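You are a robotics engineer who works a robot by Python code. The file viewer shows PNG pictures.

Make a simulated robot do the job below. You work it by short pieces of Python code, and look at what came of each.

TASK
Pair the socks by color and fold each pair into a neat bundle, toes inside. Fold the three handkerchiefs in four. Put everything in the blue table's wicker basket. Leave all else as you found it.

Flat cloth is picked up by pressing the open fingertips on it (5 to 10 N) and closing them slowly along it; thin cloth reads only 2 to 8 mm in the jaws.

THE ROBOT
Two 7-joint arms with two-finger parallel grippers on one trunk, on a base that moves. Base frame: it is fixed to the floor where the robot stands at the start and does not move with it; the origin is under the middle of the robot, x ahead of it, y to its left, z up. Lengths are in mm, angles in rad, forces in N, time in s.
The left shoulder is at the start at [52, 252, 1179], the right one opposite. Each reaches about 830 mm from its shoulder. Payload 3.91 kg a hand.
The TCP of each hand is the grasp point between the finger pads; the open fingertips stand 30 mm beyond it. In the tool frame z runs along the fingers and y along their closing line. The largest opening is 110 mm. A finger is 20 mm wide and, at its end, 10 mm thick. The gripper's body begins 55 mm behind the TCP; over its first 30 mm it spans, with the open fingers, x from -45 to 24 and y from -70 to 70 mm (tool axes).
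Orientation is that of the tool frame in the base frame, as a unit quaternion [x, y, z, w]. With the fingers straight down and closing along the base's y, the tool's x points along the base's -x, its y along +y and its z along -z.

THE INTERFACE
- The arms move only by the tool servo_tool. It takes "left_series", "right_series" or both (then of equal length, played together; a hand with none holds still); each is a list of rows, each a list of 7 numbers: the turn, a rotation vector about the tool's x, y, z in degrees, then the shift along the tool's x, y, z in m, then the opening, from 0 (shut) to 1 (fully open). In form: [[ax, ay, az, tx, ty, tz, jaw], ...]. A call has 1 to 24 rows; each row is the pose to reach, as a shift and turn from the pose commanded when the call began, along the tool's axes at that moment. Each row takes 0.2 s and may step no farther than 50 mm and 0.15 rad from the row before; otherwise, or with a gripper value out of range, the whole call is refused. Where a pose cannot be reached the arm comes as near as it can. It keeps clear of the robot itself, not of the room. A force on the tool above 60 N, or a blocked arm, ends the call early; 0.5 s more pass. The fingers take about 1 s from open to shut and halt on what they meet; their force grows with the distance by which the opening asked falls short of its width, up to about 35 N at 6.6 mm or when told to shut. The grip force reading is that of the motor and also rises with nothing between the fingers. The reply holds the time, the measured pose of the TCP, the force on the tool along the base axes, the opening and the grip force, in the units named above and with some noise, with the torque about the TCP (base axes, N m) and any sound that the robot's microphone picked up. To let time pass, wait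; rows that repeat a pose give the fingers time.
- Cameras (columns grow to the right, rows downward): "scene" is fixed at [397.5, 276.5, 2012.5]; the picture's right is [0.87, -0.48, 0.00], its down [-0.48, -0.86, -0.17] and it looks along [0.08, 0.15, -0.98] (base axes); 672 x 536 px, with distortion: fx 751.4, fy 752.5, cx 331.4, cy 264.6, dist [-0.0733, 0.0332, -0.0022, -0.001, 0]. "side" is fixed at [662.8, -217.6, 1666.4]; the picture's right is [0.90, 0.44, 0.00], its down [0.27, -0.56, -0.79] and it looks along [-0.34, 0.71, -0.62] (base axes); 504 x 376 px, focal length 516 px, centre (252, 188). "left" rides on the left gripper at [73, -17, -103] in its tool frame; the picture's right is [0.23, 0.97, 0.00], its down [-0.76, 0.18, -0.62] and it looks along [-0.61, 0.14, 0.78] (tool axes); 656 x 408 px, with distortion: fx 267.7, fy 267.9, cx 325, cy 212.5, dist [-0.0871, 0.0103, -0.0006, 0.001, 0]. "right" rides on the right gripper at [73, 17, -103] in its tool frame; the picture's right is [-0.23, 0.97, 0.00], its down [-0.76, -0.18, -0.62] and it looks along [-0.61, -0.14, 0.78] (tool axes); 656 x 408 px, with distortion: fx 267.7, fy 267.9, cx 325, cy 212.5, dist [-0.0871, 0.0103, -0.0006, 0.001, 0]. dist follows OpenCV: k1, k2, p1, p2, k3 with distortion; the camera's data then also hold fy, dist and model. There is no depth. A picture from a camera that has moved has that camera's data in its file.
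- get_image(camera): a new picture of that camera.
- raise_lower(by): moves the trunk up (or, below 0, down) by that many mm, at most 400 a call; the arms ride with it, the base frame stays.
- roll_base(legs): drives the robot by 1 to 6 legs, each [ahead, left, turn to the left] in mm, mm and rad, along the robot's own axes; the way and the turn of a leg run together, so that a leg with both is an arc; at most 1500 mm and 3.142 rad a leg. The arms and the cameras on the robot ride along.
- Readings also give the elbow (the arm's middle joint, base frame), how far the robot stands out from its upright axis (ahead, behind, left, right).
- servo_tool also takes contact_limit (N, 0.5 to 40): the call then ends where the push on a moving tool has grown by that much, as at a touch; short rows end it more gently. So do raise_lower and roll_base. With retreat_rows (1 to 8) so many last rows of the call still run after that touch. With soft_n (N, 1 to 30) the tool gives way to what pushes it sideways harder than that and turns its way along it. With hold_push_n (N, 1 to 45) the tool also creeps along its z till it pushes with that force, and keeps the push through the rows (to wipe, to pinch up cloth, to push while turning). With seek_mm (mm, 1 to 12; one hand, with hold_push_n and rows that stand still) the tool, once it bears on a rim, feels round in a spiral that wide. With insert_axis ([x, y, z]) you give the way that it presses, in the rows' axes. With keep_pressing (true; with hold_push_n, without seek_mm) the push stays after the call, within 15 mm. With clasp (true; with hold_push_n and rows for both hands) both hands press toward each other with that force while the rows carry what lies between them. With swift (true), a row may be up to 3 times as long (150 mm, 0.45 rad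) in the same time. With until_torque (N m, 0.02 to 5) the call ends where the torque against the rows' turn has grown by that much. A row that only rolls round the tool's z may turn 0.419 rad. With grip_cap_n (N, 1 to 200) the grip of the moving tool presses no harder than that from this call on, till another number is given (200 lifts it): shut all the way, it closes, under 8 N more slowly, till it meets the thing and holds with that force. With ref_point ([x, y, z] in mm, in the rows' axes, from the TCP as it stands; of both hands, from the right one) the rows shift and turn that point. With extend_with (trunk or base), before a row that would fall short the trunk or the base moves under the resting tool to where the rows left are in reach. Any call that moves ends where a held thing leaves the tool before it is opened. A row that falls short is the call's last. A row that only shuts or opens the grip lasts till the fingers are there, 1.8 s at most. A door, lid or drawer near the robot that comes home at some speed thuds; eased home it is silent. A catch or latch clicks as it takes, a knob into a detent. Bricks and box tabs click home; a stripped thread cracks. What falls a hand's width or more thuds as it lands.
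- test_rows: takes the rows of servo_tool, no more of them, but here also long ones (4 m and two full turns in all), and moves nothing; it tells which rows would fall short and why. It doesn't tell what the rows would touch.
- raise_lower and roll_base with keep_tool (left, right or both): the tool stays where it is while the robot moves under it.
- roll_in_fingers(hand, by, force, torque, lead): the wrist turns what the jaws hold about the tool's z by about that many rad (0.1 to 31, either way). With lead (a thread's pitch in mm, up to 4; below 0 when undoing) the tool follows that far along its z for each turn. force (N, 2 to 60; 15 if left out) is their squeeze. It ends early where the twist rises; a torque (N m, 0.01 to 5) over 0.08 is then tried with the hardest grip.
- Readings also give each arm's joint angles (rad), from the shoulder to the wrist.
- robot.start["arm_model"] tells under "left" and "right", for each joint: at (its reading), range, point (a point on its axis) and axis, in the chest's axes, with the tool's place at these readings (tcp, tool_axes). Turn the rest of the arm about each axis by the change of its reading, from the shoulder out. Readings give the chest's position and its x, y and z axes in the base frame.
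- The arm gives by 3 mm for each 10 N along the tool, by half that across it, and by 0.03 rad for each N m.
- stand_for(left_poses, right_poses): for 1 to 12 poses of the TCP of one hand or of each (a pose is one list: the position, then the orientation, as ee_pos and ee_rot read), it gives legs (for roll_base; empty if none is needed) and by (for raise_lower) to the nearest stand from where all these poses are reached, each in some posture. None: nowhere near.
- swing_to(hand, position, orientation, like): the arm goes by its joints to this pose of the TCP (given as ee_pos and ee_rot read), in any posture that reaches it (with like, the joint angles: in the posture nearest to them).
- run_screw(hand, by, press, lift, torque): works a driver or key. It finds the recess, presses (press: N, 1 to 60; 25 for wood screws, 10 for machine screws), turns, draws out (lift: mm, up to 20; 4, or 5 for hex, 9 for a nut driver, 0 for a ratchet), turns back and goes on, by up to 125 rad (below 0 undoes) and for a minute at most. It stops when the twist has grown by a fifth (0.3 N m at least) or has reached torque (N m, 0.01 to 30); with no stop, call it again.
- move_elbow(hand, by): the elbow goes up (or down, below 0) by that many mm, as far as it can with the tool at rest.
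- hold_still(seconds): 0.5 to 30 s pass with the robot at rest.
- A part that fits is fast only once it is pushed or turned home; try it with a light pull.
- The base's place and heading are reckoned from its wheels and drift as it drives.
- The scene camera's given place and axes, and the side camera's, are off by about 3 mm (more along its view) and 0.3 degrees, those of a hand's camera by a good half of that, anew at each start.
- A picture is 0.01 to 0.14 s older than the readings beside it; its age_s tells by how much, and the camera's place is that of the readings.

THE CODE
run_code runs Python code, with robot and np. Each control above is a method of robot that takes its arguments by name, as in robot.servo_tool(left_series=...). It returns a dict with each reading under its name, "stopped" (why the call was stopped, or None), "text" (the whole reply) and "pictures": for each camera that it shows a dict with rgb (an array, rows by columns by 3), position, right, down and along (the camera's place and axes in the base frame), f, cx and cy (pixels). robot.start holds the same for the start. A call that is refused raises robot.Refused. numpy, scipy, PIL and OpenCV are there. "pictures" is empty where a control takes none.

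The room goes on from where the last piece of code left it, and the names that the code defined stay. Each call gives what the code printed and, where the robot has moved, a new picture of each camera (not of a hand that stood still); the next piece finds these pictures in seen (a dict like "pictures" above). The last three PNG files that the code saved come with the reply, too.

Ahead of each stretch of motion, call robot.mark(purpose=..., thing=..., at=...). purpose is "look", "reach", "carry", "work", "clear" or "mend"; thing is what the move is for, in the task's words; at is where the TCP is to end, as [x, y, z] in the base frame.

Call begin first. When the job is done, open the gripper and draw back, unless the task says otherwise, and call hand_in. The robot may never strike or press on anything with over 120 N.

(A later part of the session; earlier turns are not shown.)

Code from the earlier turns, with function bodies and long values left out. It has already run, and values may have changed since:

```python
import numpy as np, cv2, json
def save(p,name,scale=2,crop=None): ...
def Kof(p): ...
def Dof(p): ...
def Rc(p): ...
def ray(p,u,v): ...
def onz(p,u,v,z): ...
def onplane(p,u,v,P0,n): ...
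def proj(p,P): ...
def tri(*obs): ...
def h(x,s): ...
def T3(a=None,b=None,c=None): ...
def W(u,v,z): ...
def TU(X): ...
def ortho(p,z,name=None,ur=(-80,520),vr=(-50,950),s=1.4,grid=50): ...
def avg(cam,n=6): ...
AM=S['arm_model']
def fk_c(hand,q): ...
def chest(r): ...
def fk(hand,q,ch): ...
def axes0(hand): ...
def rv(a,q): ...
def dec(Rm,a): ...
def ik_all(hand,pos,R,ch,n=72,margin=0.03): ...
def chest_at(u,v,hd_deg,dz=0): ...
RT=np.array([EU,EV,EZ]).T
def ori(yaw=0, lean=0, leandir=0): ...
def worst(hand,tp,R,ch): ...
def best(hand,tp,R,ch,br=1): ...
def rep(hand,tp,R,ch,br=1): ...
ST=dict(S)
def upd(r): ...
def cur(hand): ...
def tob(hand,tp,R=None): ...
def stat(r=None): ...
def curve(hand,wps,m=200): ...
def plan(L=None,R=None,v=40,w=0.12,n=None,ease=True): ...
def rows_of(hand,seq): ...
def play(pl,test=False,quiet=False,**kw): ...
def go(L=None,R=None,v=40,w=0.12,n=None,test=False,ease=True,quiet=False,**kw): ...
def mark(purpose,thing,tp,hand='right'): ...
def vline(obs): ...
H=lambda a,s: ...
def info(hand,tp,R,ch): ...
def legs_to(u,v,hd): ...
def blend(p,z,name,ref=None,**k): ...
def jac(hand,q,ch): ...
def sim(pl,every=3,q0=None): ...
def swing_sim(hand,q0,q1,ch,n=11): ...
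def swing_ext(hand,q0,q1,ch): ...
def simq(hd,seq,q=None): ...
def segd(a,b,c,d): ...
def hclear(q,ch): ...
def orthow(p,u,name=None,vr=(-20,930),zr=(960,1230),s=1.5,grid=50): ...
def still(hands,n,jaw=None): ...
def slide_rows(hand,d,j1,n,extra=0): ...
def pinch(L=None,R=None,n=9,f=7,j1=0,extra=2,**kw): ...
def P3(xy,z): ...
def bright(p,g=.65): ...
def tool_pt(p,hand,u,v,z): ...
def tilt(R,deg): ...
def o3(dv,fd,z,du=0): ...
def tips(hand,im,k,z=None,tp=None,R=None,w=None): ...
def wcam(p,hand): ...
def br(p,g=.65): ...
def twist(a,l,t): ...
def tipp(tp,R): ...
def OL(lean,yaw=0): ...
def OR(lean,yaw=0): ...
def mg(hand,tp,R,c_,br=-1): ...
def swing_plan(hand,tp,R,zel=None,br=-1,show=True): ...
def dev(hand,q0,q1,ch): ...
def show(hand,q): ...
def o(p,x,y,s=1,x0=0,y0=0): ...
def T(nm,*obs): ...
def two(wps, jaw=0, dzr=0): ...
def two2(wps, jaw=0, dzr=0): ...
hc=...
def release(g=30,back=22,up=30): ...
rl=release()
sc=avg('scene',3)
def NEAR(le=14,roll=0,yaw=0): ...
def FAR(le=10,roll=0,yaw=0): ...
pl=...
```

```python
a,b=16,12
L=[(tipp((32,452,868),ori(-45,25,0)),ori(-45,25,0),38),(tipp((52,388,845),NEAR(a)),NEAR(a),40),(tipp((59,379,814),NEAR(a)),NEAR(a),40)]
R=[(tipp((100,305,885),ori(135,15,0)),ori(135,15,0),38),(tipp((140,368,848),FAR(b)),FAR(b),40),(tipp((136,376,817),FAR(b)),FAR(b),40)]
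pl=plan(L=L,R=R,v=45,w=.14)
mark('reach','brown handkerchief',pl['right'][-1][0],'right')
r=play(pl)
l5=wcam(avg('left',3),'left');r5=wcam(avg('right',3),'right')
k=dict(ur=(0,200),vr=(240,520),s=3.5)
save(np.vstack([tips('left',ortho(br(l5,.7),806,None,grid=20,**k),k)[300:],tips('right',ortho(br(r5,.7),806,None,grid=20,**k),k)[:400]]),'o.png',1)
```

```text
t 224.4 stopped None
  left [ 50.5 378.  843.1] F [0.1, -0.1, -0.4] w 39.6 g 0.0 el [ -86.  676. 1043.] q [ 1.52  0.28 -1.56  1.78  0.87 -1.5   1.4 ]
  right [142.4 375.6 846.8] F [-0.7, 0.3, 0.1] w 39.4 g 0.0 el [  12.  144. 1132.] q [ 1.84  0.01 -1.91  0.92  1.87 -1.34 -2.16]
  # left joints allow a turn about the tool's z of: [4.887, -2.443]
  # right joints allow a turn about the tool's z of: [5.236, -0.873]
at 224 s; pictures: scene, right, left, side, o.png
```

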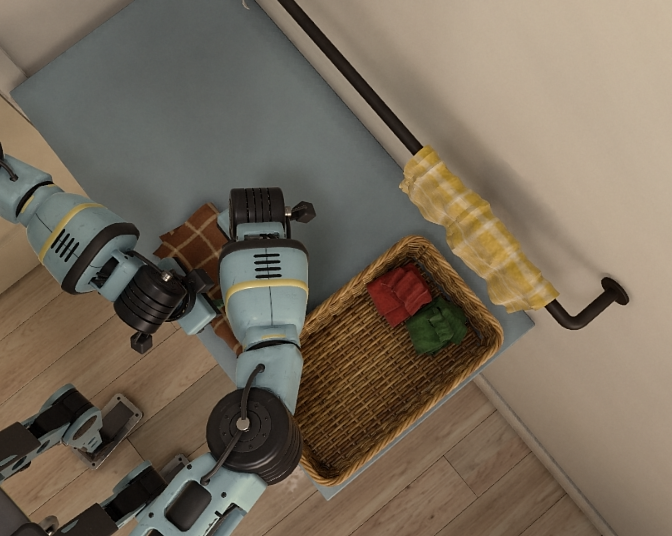

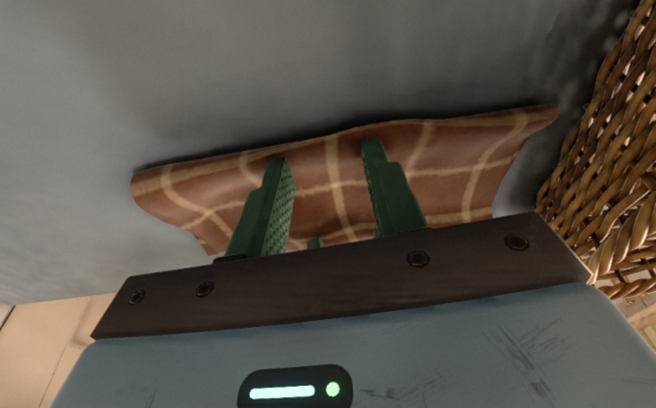

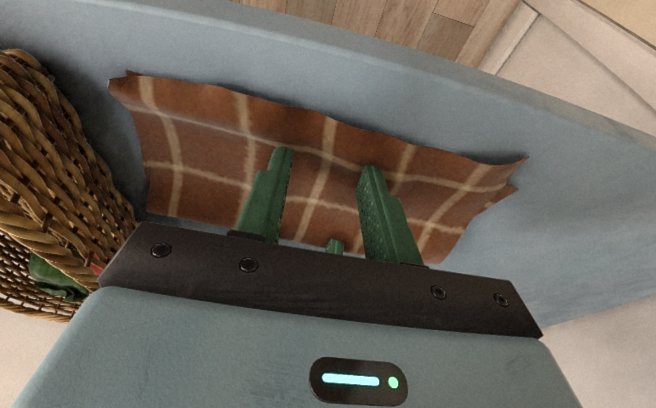

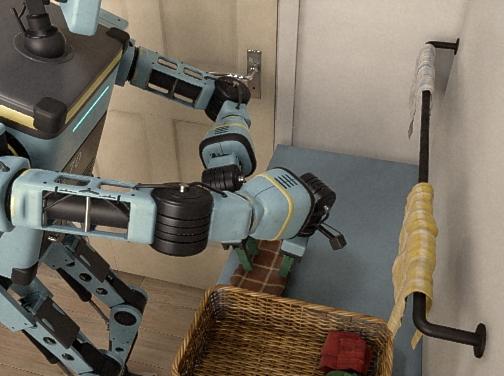

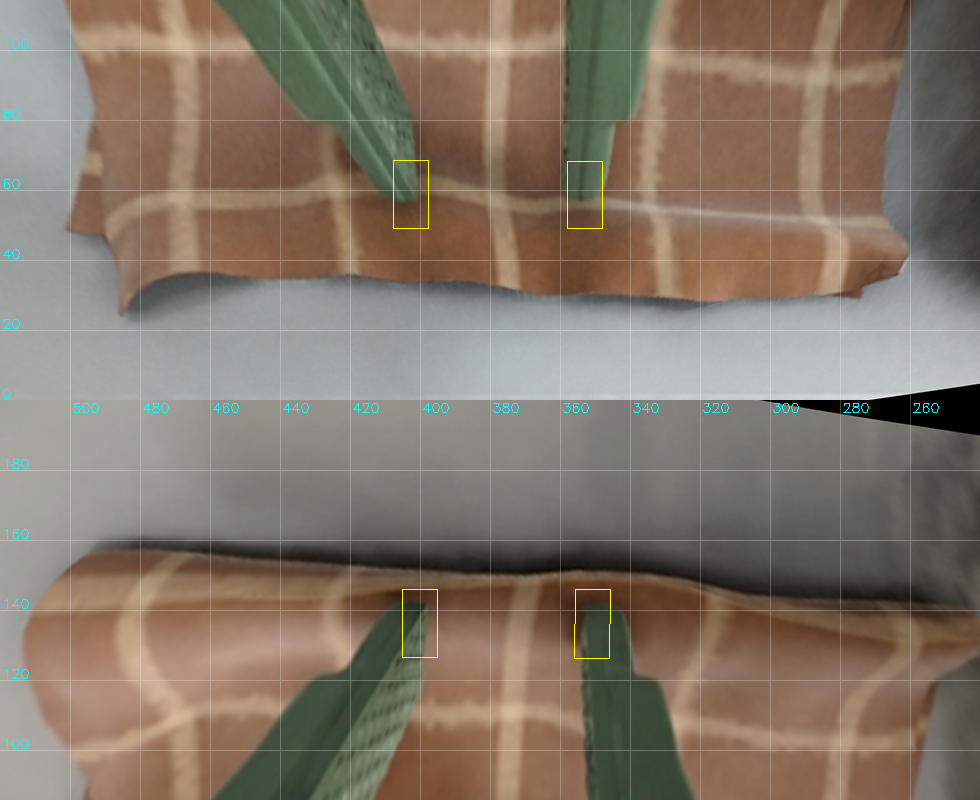

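```python
r=upd(robot.servo_tool(**still(['left','right'],6),hold_push_n=7));stat(r)
r=pinch(L=(0,0),R=(0,0),n=9,f=7)
l5=wcam(avg('left',3),'left');r5=wcam(avg('right',3),'right')
save(np.vstack([bright(l5,.7)[50:290,80:580],bright(r5,.7)[60:300,80:580]]),'g.png',2.4)
```

```text
t 225.7 stopped None
  left [ 53.9 379.  833.7] F [-1.8, 0.8, 7.2] w 39.6 g 0.1 el [ -87.  675. 1039.] q [ 1.51  0.27 -1.56  1.75  0.86 -1.48  1.38]
  right [139.4 375.3 834.2] F [1.0, -0.7, 10.8] w 39.4 g 0.0 el [  10.  146. 1124.] q [ 1.82  0.   -1.92  0.9   1.86 -1.33 -2.16]
  # left joints allow a turn about the tool's z of: [4.887, -2.443]
  # right joints allow a turn about the tool's z of: [5.236, -0.873]
t 229.9 stopped None
  left [ 54.2 378.6 833.8] F [1.7, -0.1, 4.7] w 2.4 g 34.8 el [ -87.  674. 1038.] q [ 1.51  0.27 -1.56  1.76  0.85 -1.48  1.38]
  right [138.9 376.1 834.4] F [-1.7, -0.7, 8.3] w 2.4 g 34.8 el [  10.  147. 1123.] q [ 1.82 -0.   -1.91  0.9   1.85 -1.33 -2.16]
  # left joints allow a turn about the tool's z of: [4.887, -2.443]
  # right joints allow a turn about the tool's z of: [5.236, -0.873]
at 230 s; pictures: scene, right, left, side, g.png
```

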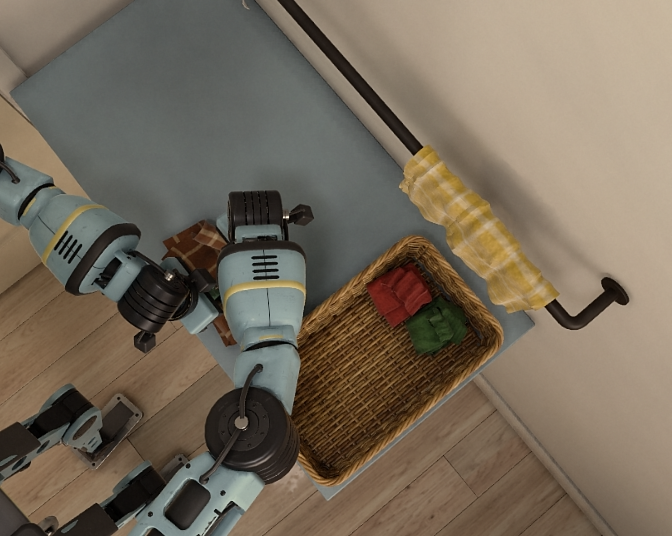

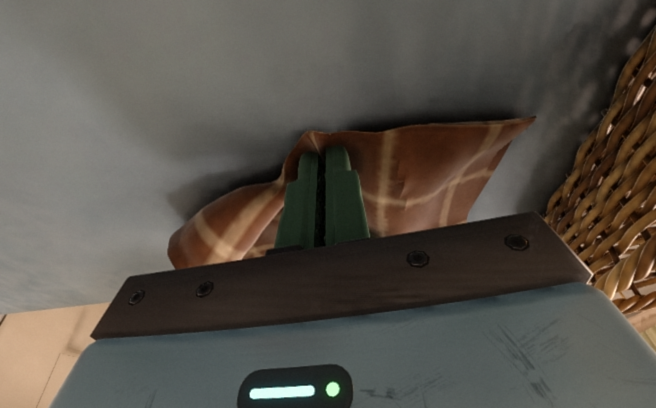

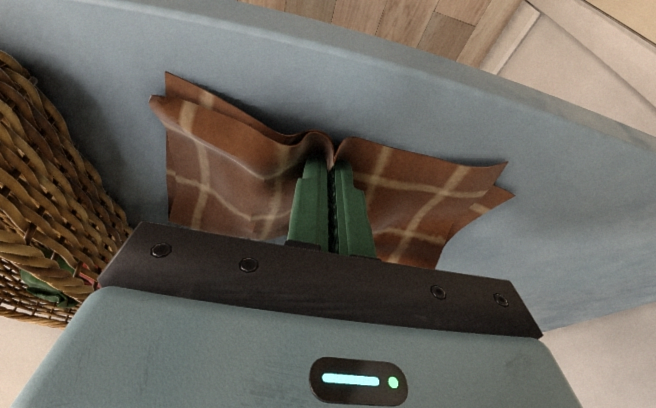

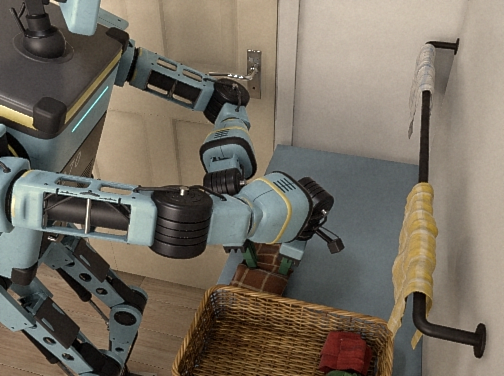

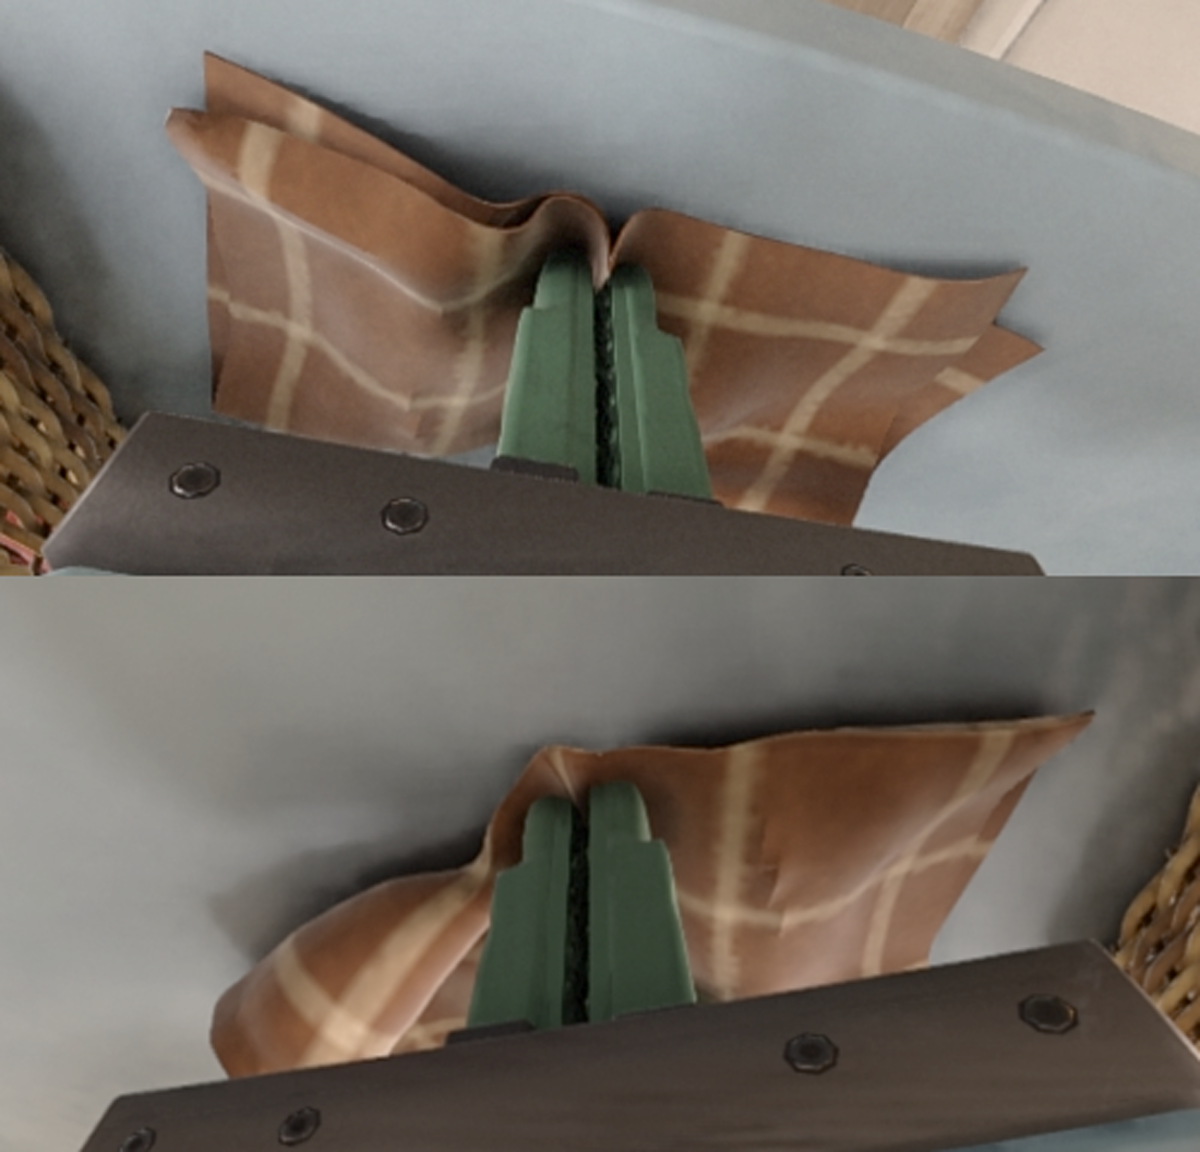

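```python
pL,RL=cur('left');pR,RR=cur('right')
pl=plan(L=[(pL+[0,0,175],NEAR(16),0)],R=[(pR+[0,0,175],FAR(12),0)],v=22)
play(pl,test=True)
mark('work','brown handkerchief',pl['right'][-1][0],'right')
r=play(pl)
l5=wcam(avg('left',3),'left');r5=wcam(avg('right',3),'right');sd=avg('side',3)
save(np.hstack([bright(l5,.7)[30:270,200:450],bright(r5,.7)[30:270,200:450]]),'g.png',3)
save(br(sd,.75),'sd.png',5,(190,150,350,300))
```

```text
9 rows: every row is in reach
t 232.3 stopped None
  left [  54.9  379.4 1005.5] F [1.6, 0.3, -0.6] w 2.4 g 35.2 el [ -59.  674. 1118.] q [ 1.75  0.26 -1.32  1.89  1.15 -1.78  1.4 ]
  right [ 139.3  375.1 1006.4] F [-2.2, -0.5, 0.0] w 1.9 g 35.2 el [  18.  118. 1217.] q [ 2.09  0.09 -1.77  1.08  1.97 -1.57 -2.06]
  # left joints allow a turn about the tool's z of: [4.538, -1.745]
  # right joints allow a turn about the tool's z of: [5.411, -0.873]
at 234 s; pictures: scene, right, left, side, g.png, sd.png
```

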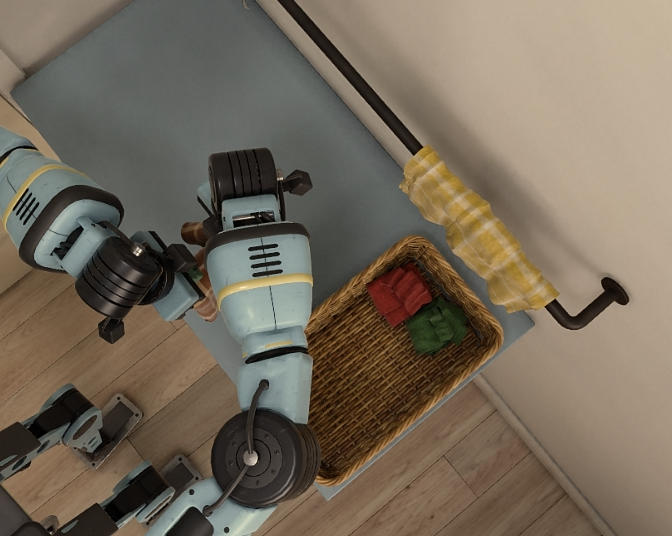

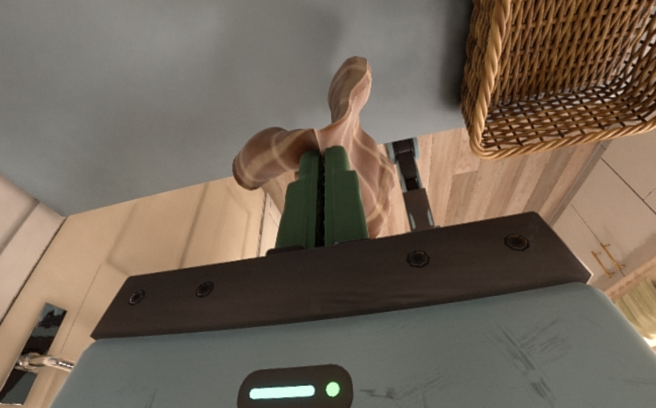

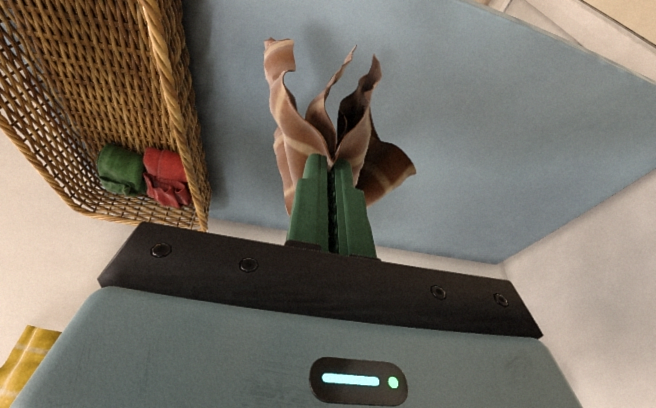

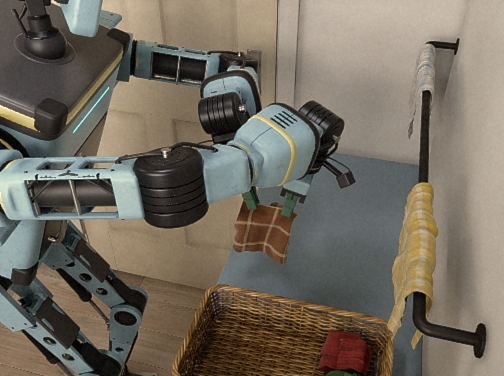

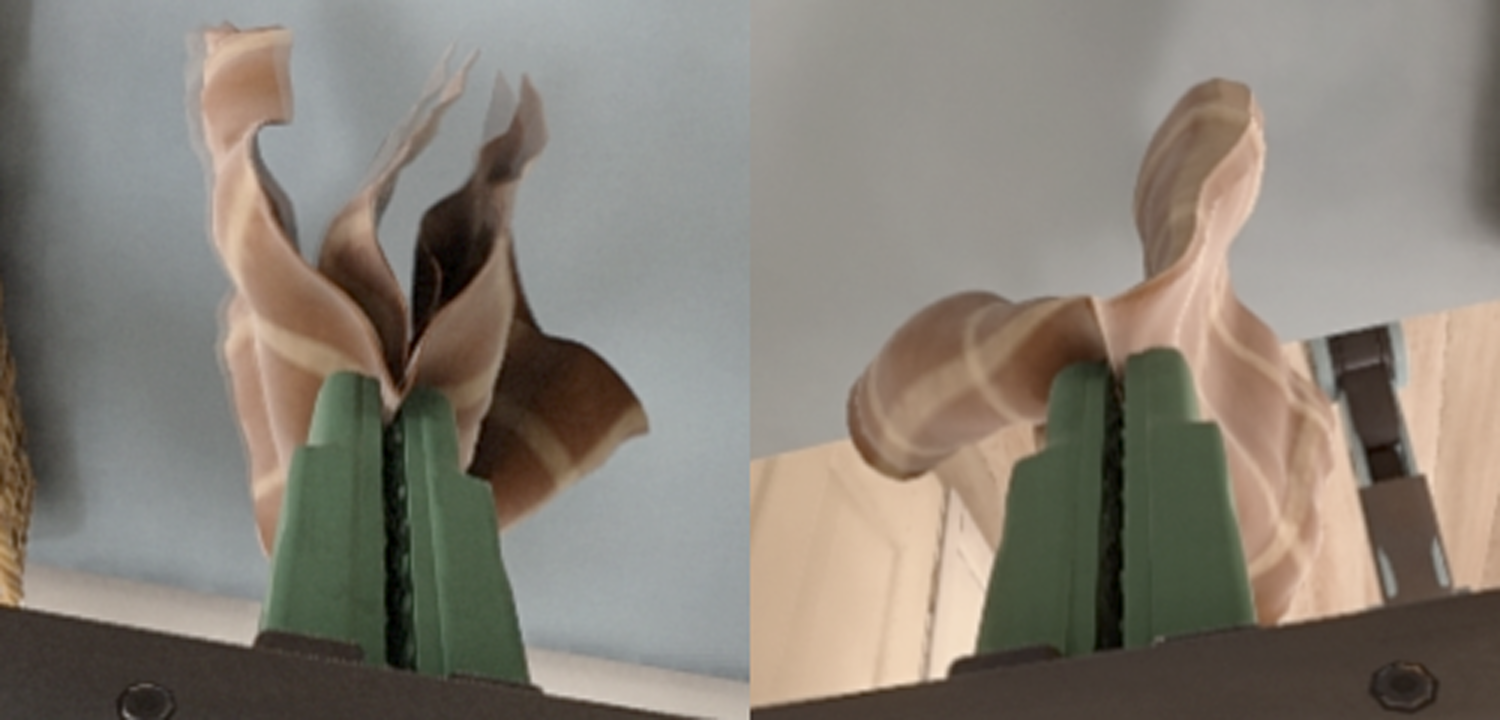

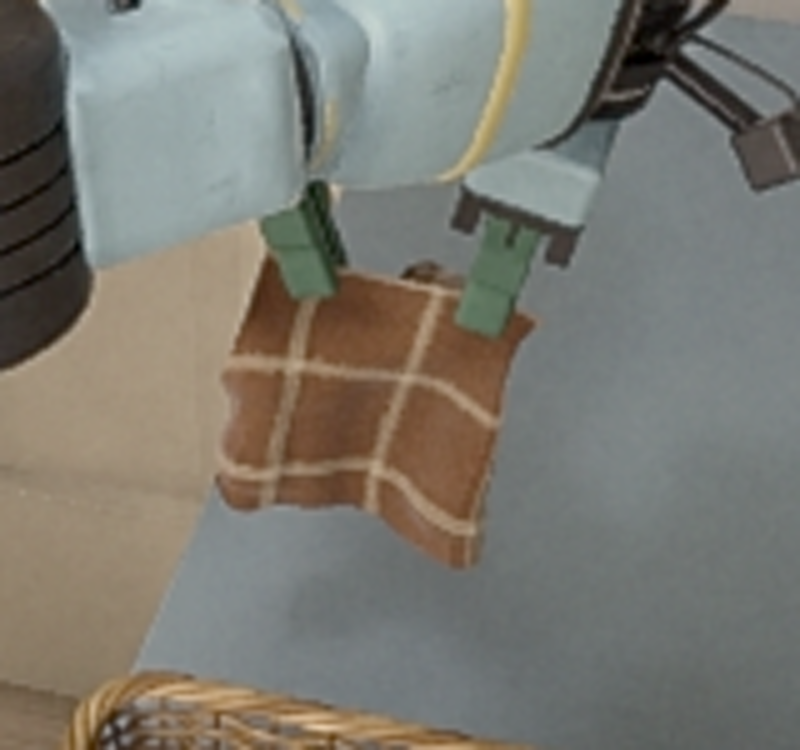

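```python
l5=wcam(avg('left',2),'left');r5=wcam(avg('right',2),'right');sd=avg('side',2);sc=avg('scene',3)
save(np.hstack([bright(l5,.6)[30:230,240:440],bright(r5,.6)[30:230,220:420]]),'g.png',4)
save(br(sc,.7),'sc.png',6,(150,190,270,340))
T('tube end',o(l5,645,430,3,200,30),o(r5,125,440,3,200,30))
T('right leaf fold end',o(sd,470,567,5,190,150),o(r5,490,95,3,200,30))
T('right leaf hem corner',o(sd,228,505,5,190,150),o(l5,225,30,3,200,30))
```

```text
tube end [ 97.2 456.3 924.6] [3.0, 3.0]
right leaf fold end [143.  336.9 868.4] [1.0, 1.0]
right leaf hem corner [ 40.5 331.3 883. ] [1.4, 1.4]
at 234 s; pictures: g.png, sc.png
```

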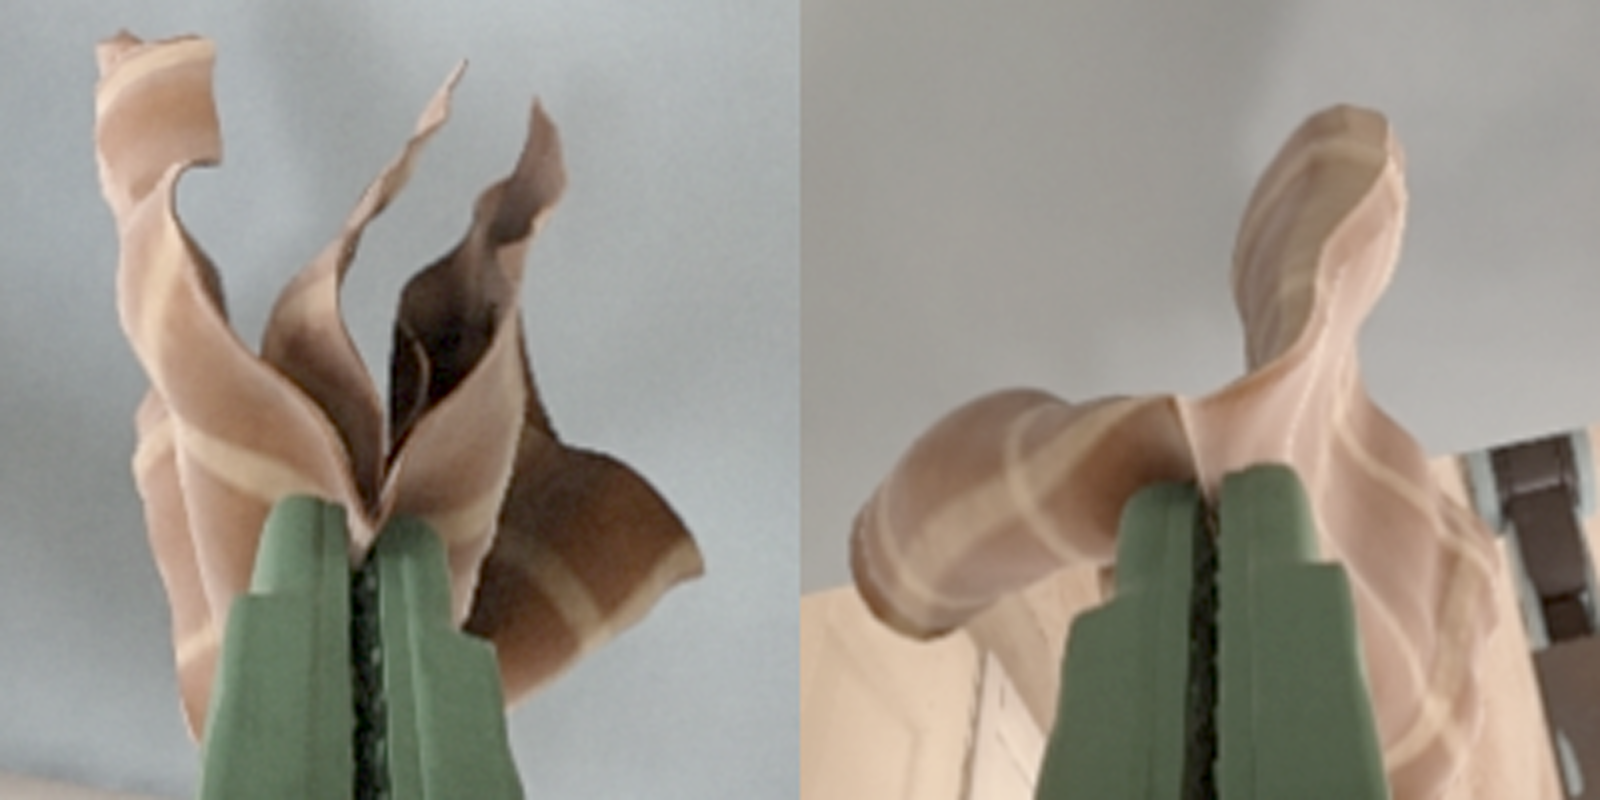

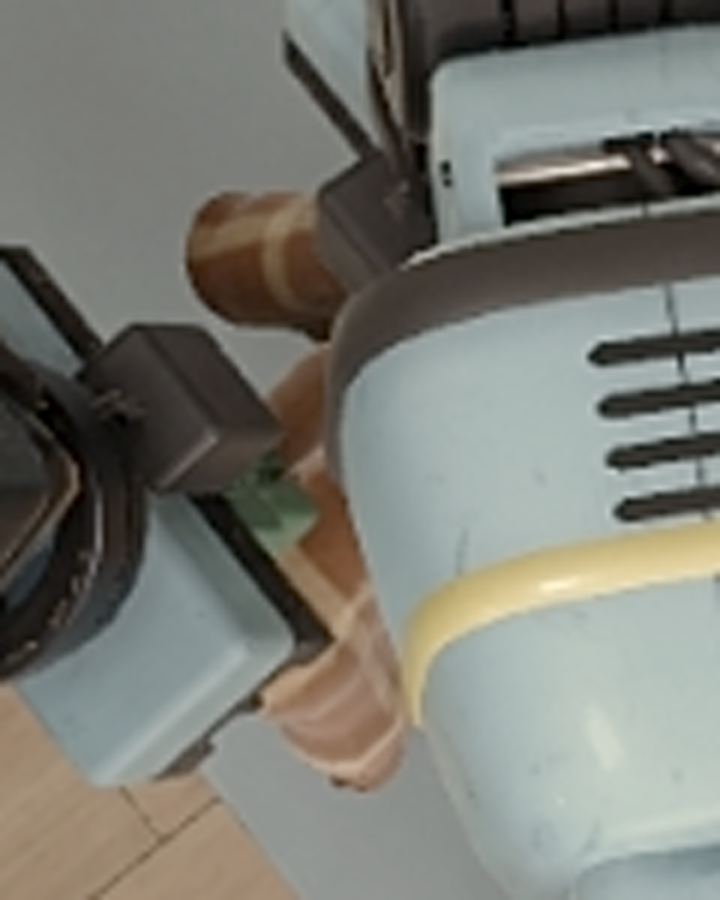

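```python
def mg2(hand,tp,R,c_):
    o_=[x for x in ik_all(hand,W(*tp),R,c_,24,0.0) if x[0][5]<0]
    if not o_: return -1
    def m(q):
        rg=np.array(AM[hand]['range']);d=np.minimum(q-rg[:,0],rg[:,1]-q);d[3]=min(2.513-q[3]+.1,(q[3]-.35));return d.min()
    return round(float(max(m(x[0]) for x in o_)),2)
vc=392
KP=[('A','left',tipp((95,95,830),NEAR(16,10)),NEAR(16,10)),('A','right',tipp((172,92,832),FAR(12,10)),FAR(12,10)),
('B','left',(342,262,1056),OL(120)),('B','right',(345,72,1066),OR(120)),
('C','left',tipp((-20,vc+106,1040),OL(12)),OL(12)),('C','right',tipp((-20,vc-106,1040),OR(12)),OR(12)),
('D','left',tipp((66,vc+106,815),OL(40)),OL(40)),('D','right',tipp((66,vc-106,815),OR(40)),OR(40)),
('E','left',tipp((59,vc-10,804),NEAR(16)),NEAR(16)),('E','right',tipp((136,vc-10,804),FAR(12)),FAR(12))]
print([k[0]+k[1][0] for k in KP])
for st in [(-395,324,7),(-360,234,7),(-380,240,7),(-380,260,4),(-390,260,0),(-380,230,12),(-400,240,12),(-375,280,0),(-385,245,9)]:
    c_=chest_at(*st);print(st,[mg2(hd,tp,R,c_) for n_,hd,tp,R in KP])
```

```text
['Al', 'Ar', 'Bl', 'Br', 'Cl', 'Cr', 'Dl', 'Dr', 'El', 'Er']
(-395, 324, 7) [-1, 0.44, -1, 1.01, 0.35, 0.36, 0.5, 0.46, 0.64, 0.43]
(-360, 234, 7) [-1, 0.66, 0.32, 0.95, 0.2, 0.52, 0.35, 0.41, 0.59, 0.16]
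(-380, 240, 7) [-1, 0.61, 0.22, 0.96, 0.26, 0.54, 0.41, 0.46, 0.66, 0.1]
(-380, 260, 4) [-1, 0.57, 0.26, 0.97, 0.22, 0.53, 0.38, 0.49, 0.64, 0.08]
(-390, 260, 0) [-1, 0.48, 0.36, 0.85, 0.19, 0.56, 0.35, 0.47, 0.61, -1]
(-380, 230, 12) [-1, 0.67, -0.02, 1.05, 0.34, 0.5, 0.48, 0.44, 0.66, 0.26]
(-400, 240, 12) [-1, 0.61, -1, 1.04, 0.41, 0.48, 0.55, 0.46, 0.67, 0.23]
(-375, 280, 0) [-1, 0.5, 0.34, 0.92, 0.15, 0.52, 0.31, 0.5, 0.59, 0.03]
(-385, 245, 9) [-1, 0.62, 0.05, 0.99, 0.31, 0.51, 0.46, 0.47, 0.65, 0.2]
at 234 s; pictures: none, as the robot has not moved
```

```python
KP=[('A','left',tipp((95,90,830),NEAR(16,10)),NEAR(16,10)),('A','right',tipp((172,87,832),FAR(12,10)),FAR(12,10)),
('a','left',tipp((95,200,915),NEAR(16,22)),NEAR(16,22)),('a','right',tipp((172,197,915),FAR(12,22)),FAR(12,22)),
('s','left',tipp((95,280,950),NEAR(16,15)),NEAR(16,15)),('s','right',tipp((172,277,950),FAR(12,15)),FAR(12,15)),
('B','left',(342,262,1056),OL(120)),('B','right',(345,72,1066),OR(120))]
print([k[0]+k[1][0] for k in KP])
for st in [(-360,130,0),(-360,160,0),(-360,180,0),(-360,200,-5),(-360,220,-10),(-360,130,7),(-360,100,7),(-360,160,3),(-350,180,-3)]:
    c_=chest_at(*st);a_=np.radians(st[2]-6.8);hp=np.array([59+395,379-324.]);hp=np.array(st[:2])+[hp[0]*np.cos(a_)-hp[1]*np.sin(a_),hp[0]*np.sin(a_)+hp[1]*np.cos(a_)]
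    print(st,[mg2(hd,tp,R,c_) for n_,hd,tp,R in KP],hp.round())
```

```text
['Al', 'Ar', 'al', 'ar', 'sl', 'sr', 'Bl', 'Br']
(-360, 130, 0) [0.4, 0.63, 0.43, 0.49, 0.47, 0.12, 0.8, 0.61] [ 97. 131.]
(-360, 160, 0) [0.33, 0.65, 0.41, 0.58, 0.5, 0.25, 0.72, 0.69] [ 97. 161.]
(-360, 180, 0) [0.27, 0.67, 0.37, 0.63, 0.55, 0.32, 0.67, 0.74] [ 97. 181.]
(-360, 200, -5) [0.31, 0.58, 0.4, 0.54, 0.52, 0.22, 0.75, 0.65] [ 96. 161.]
(-360, 220, -10) [0.35, 0.47, 0.43, 0.43, 0.48, 0.11, 0.8, 0.56] [ 91. 141.]
(-360, 130, 7) [0.28, 0.73, 0.37, 0.7, 0.54, 0.38, 0.6, 0.76] [ 94. 187.]
(-360, 100, 7) [0.37, 0.7, 0.44, 0.61, 0.48, 0.26, 0.67, 0.72] [ 94. 157.]
(-360, 160, 3) [0.27, 0.69, 0.37, 0.67, 0.55, 0.35, 0.64, 0.77] [ 97. 185.]
(-350, 180, -3) [0.33, 0.63, 0.41, 0.57, 0.51, 0.25, 0.77, 0.68] [107. 157.]
at 234 s; pictures: none, as the robot has not moved
```

```python
pl=plan(L=[(tipp((61,385,928),NEAR(16,20)),NEAR(16,20),0)],R=[(tipp((135,381,929),FAR(12,20)),FAR(12,20),0)],v=25,w=.1)
play(pl,test=True)
mark('carry','brown handkerchief',(165,180,957),'right')
r=play(pl)
lg=twist(*legs_to(-360,160,2));print(lg)
r=upd(robot.roll_base(legs=[lg]));stat(r)
l5=wcam(avg('left',2),'left');r5=wcam(avg('right',2),'right');sd=avg('side',2)
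save(np.hstack([bright(l5,.7)[20:270,220:520],bright(r5,.7)[20:270,130:430]]),'g.png',2.6)
```

```text
5 rows: every row is in reach
t 235.7 stopped None
  left [ 53.7 375.8 955.5] F [4.9, 0.1, -0.1] w 2.2 g 35.2 el [ -42.  615. 1173.] q [ 1.95  0.08 -1.72  1.73  1.24 -1.75  1.48]
  right [140.3 370.8 955.8] F [-4.7, 0.0, 0.0] w 1.9 g 35.2 el [  20.   51. 1171.] q [ 1.94  0.29 -1.7   1.26  1.97 -1.24 -2.17]
  # left joints allow a turn about the tool's z of: [4.538, -1.571]
  # right joints allow a turn about the tool's z of: [5.585, -0.873]
[27.237033520265328, -165.28322343389394, -0.08406983125669179]
t 238.5 stopped None
  left [ 98.3 175.8 955.2] F [4.7, 0.0, -0.3] w 2.2 g 34.6 el [  23.  422. 1173.] q [ 1.95  0.08 -1.72  1.72  1.24 -1.75  1.48]
  right [184.5 163.9 955.4] F [-4.8, -0.2, -0.4] w 1.9 g 34.9 el [  38. -143. 1171.] q [ 1.94  0.29 -1.7   1.26  1.97 -1.24 -2.17]
at 238 s; pictures: scene, right, left, side, g.png
```

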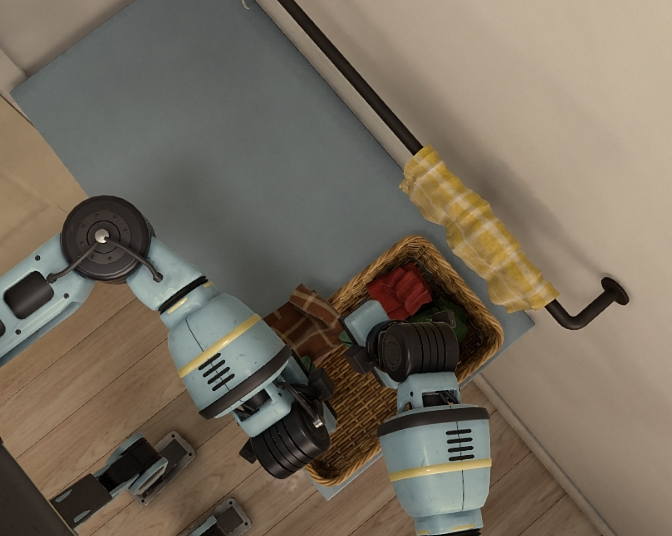

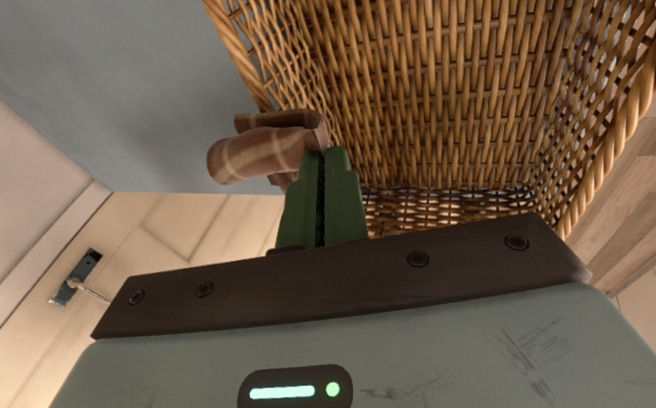

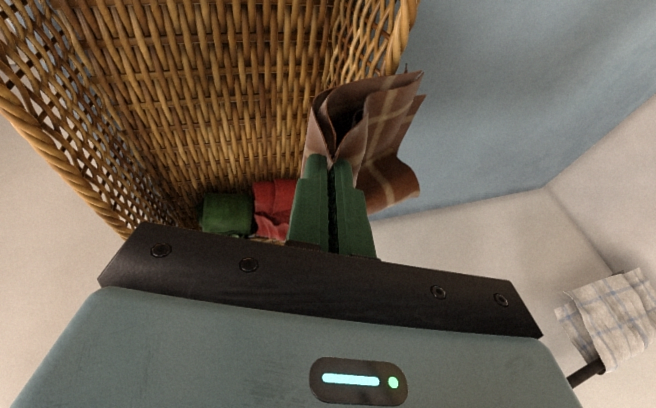

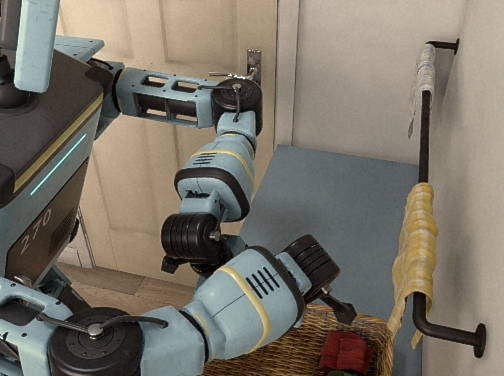

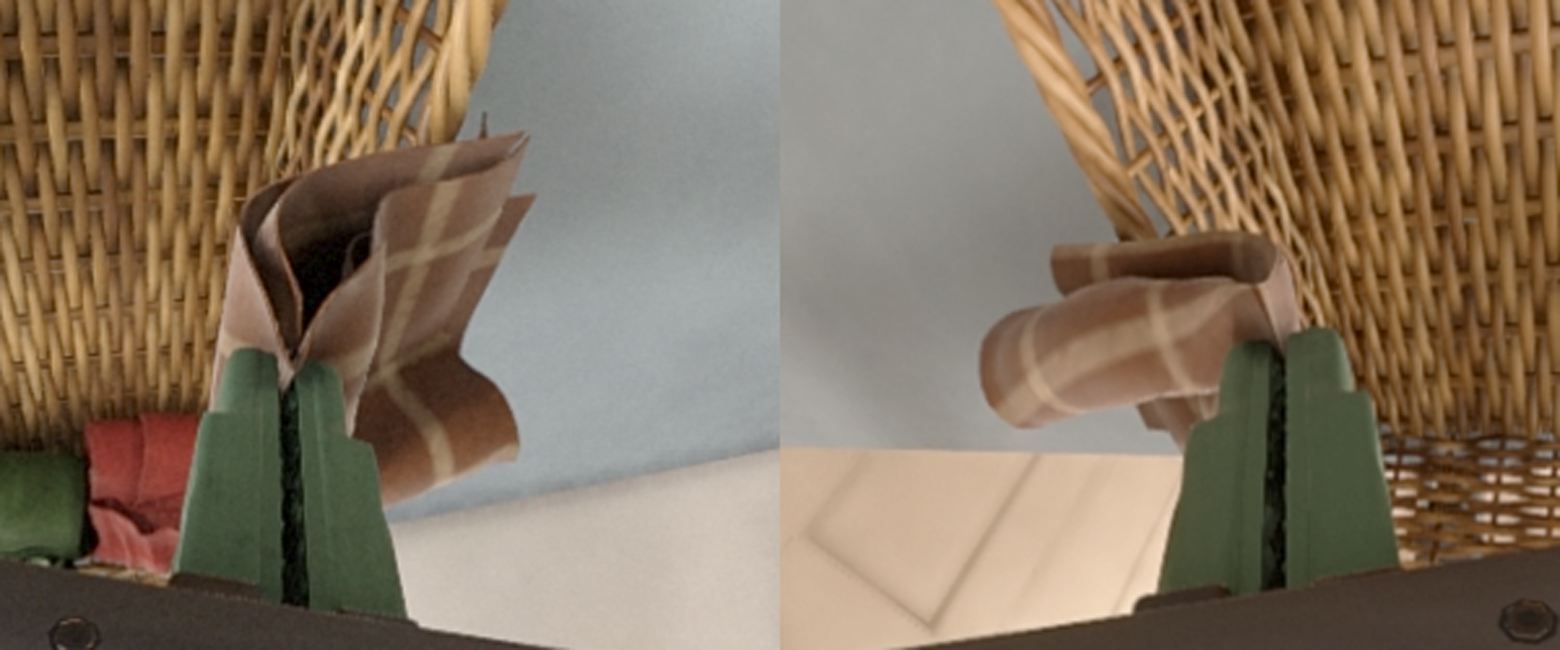

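```python
def pair(wps,jaw=0,du=70,dv=-2.5,dz=1):
    # wps: (u_tip near, v_tip, z_tip, roll)
    return dict(L=[(tipp((u,v,z),NEAR(16,ro)),NEAR(16,ro),jaw) for u,v,z,ro in wps],R=[(tipp((u+du,v+dv,z+dz),FAR(12,ro)),FAR(12,ro),jaw) for u,v,z,ro in wps])
pl=plan(**pair([(104,150,893,19),(102,115,855,14),(102,94,834,10)]),v=18,w=.1)
play(pl,test=True)
mark('carry','brown handkerchief',pl['right'][-1][0],'right')
r=play(pl)
l5=wcam(avg('left',2),'left');r5=wcam(avg('right',2),'right');sc=avg('scene',3)
save(np.hstack([bright(l5,.6)[20:270,250:550],bright(r5,.6)[20:270,100:400]]),'g.png',2.6)
ortho(br(sc,.7),820,'o.png',ur=(0,300),vr=(0,300),s=3)
```

```text
9 rows: every row is in reach
t 240.6 stopped None
  left [ 93.7  88.9 862.4] F [0.8, 0.1, 0.3] w 2.4 g 35.0 el [  11.  358. 1107.] q [ 1.75 -0.12 -1.77  1.45  1.1  -1.55  1.58]
  right [178.4  86.  864.3] F [-0.6, 0.5, 0.6] w 1.9 g 35.0 el [  32. -168. 1140.] q [ 1.85  0.36 -1.82  1.28  1.84 -1.25 -2.28]
  # left joints allow a turn about the tool's z of: [4.538, -1.92]
  # right joints allow a turn about the tool's z of: [5.585, -0.698]
at 241 s; pictures: scene, right, left, side, g.png, o.png
```

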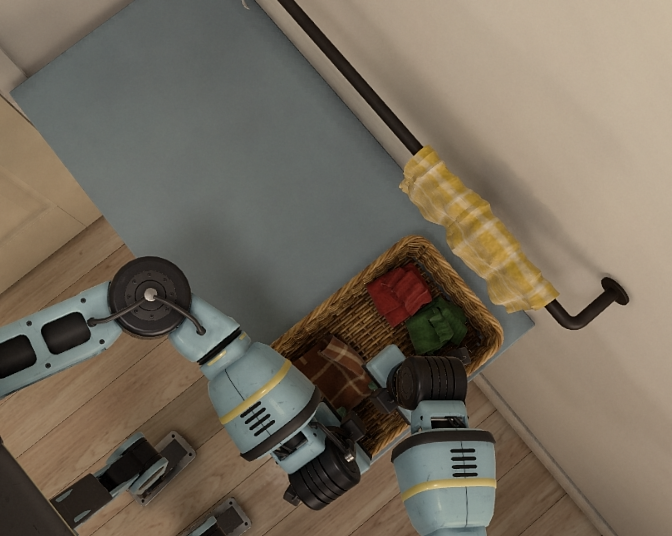

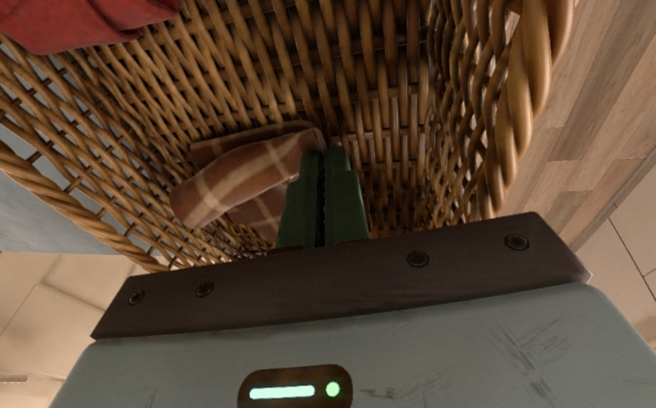

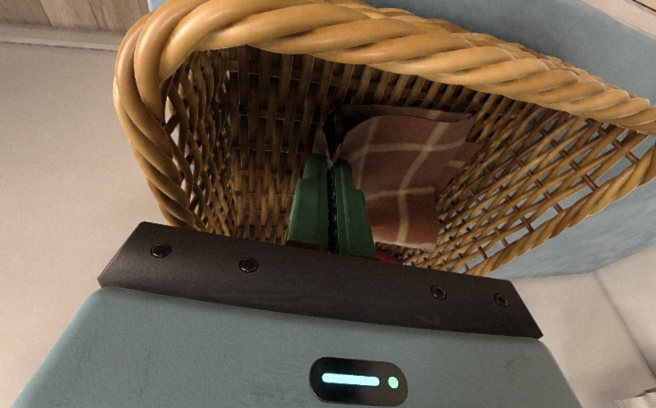

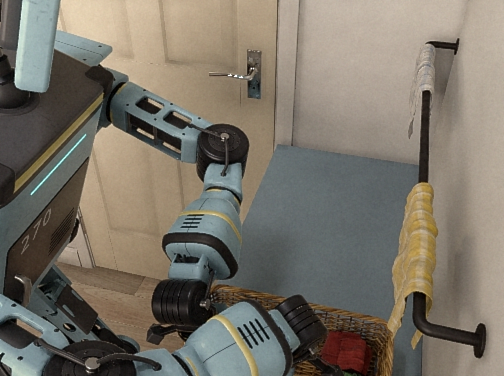

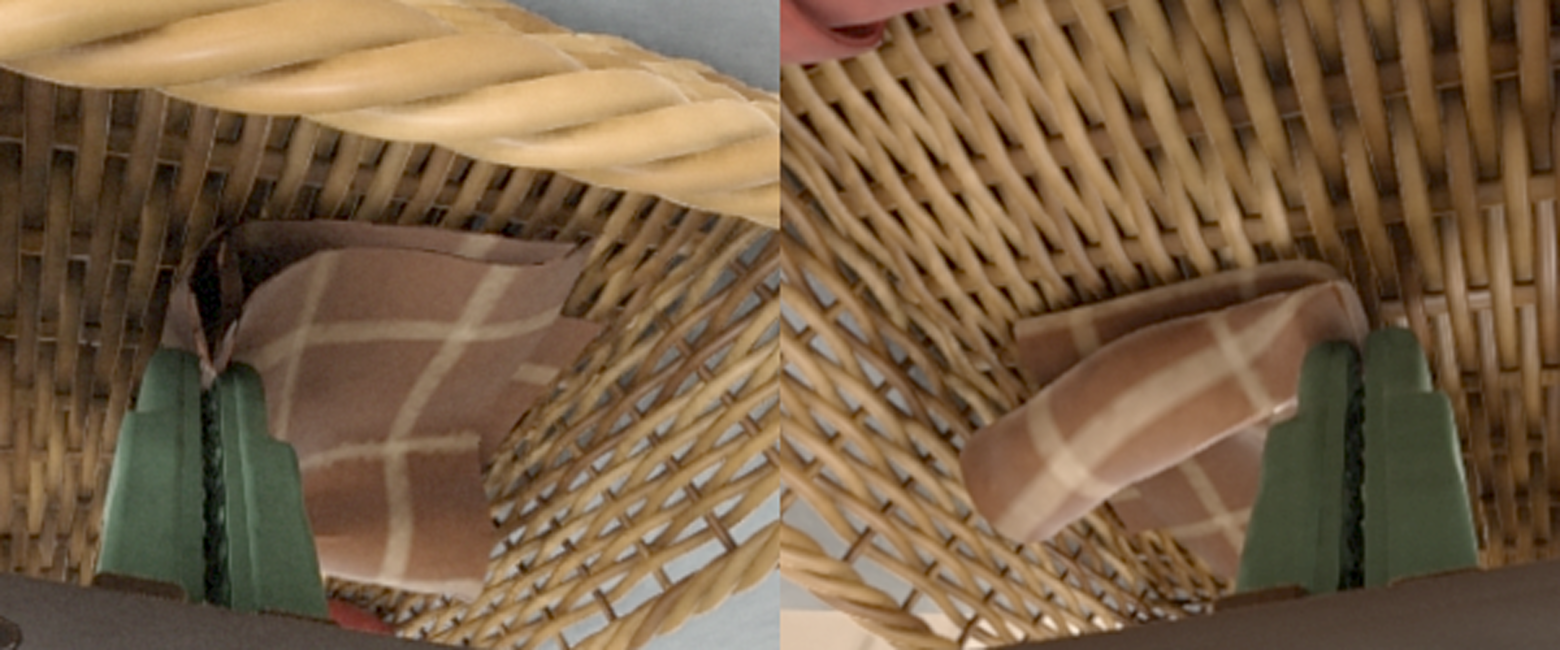

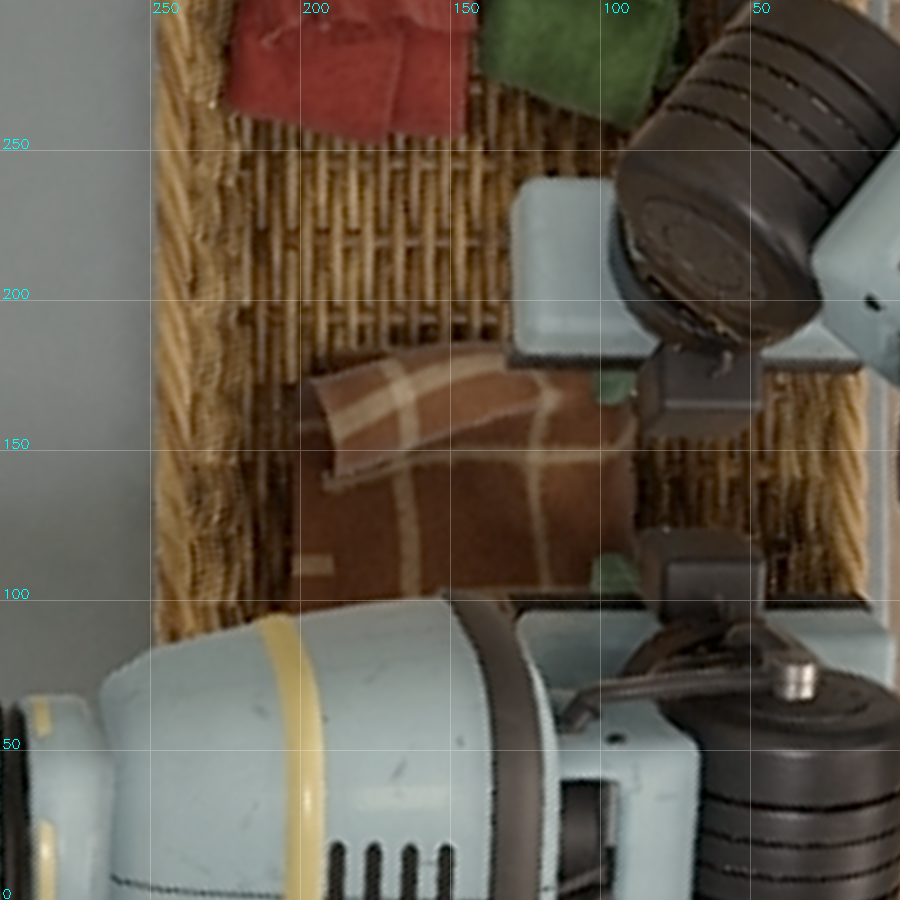

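```python
a=pair([(102,83,837,10)],jaw=26);b=pair([(102,74,848,9)],jaw=32);c=pair([(96,70,905,5)],jaw=34,du=84)
pl=plan(L=a['L']+b['L']+c['L'],R=a['R']+b['R']+c['R'],v=12,n=10)
mark('clear','brown handkerchief',pl['right'][-1][0],'right')
r=play(pl)
l5=wcam(avg('left',2),'left');r5=wcam(avg('right',2),'right');sc=avg('scene',3)
save(np.hstack([bright(l5,.6)[0:250,250:550],bright(r5,.6)[0:250,100:400]]),'g.png',2.6)
ortho(br(sc,.7),820,'o.png',ur=(0,300),vr=(0,300),s=3)
```

```text
t 243.1 stopped None
  left [ 88.3  67.5 934.5] F [0.3, 0.0, -0.5] w 34.3 g 0.1 el [  16.  360. 1139.] q [ 1.84 -0.11 -1.64  1.52  1.18 -1.6   1.59]
  right [186.2  65.4 935.3] F [-0.5, 0.3, 0.3] w 34.8 g 0.1 el [  32. -176. 1183.] q [ 1.99  0.39 -1.81  1.31  1.88 -1.42 -2.24]
  # left joints allow a turn about the tool's z of: [4.538, -1.745]
  # right joints allow a turn about the tool's z of: [5.585, -0.698]
at 243 s; pictures: scene, right, left, side, g.png, o.png
```

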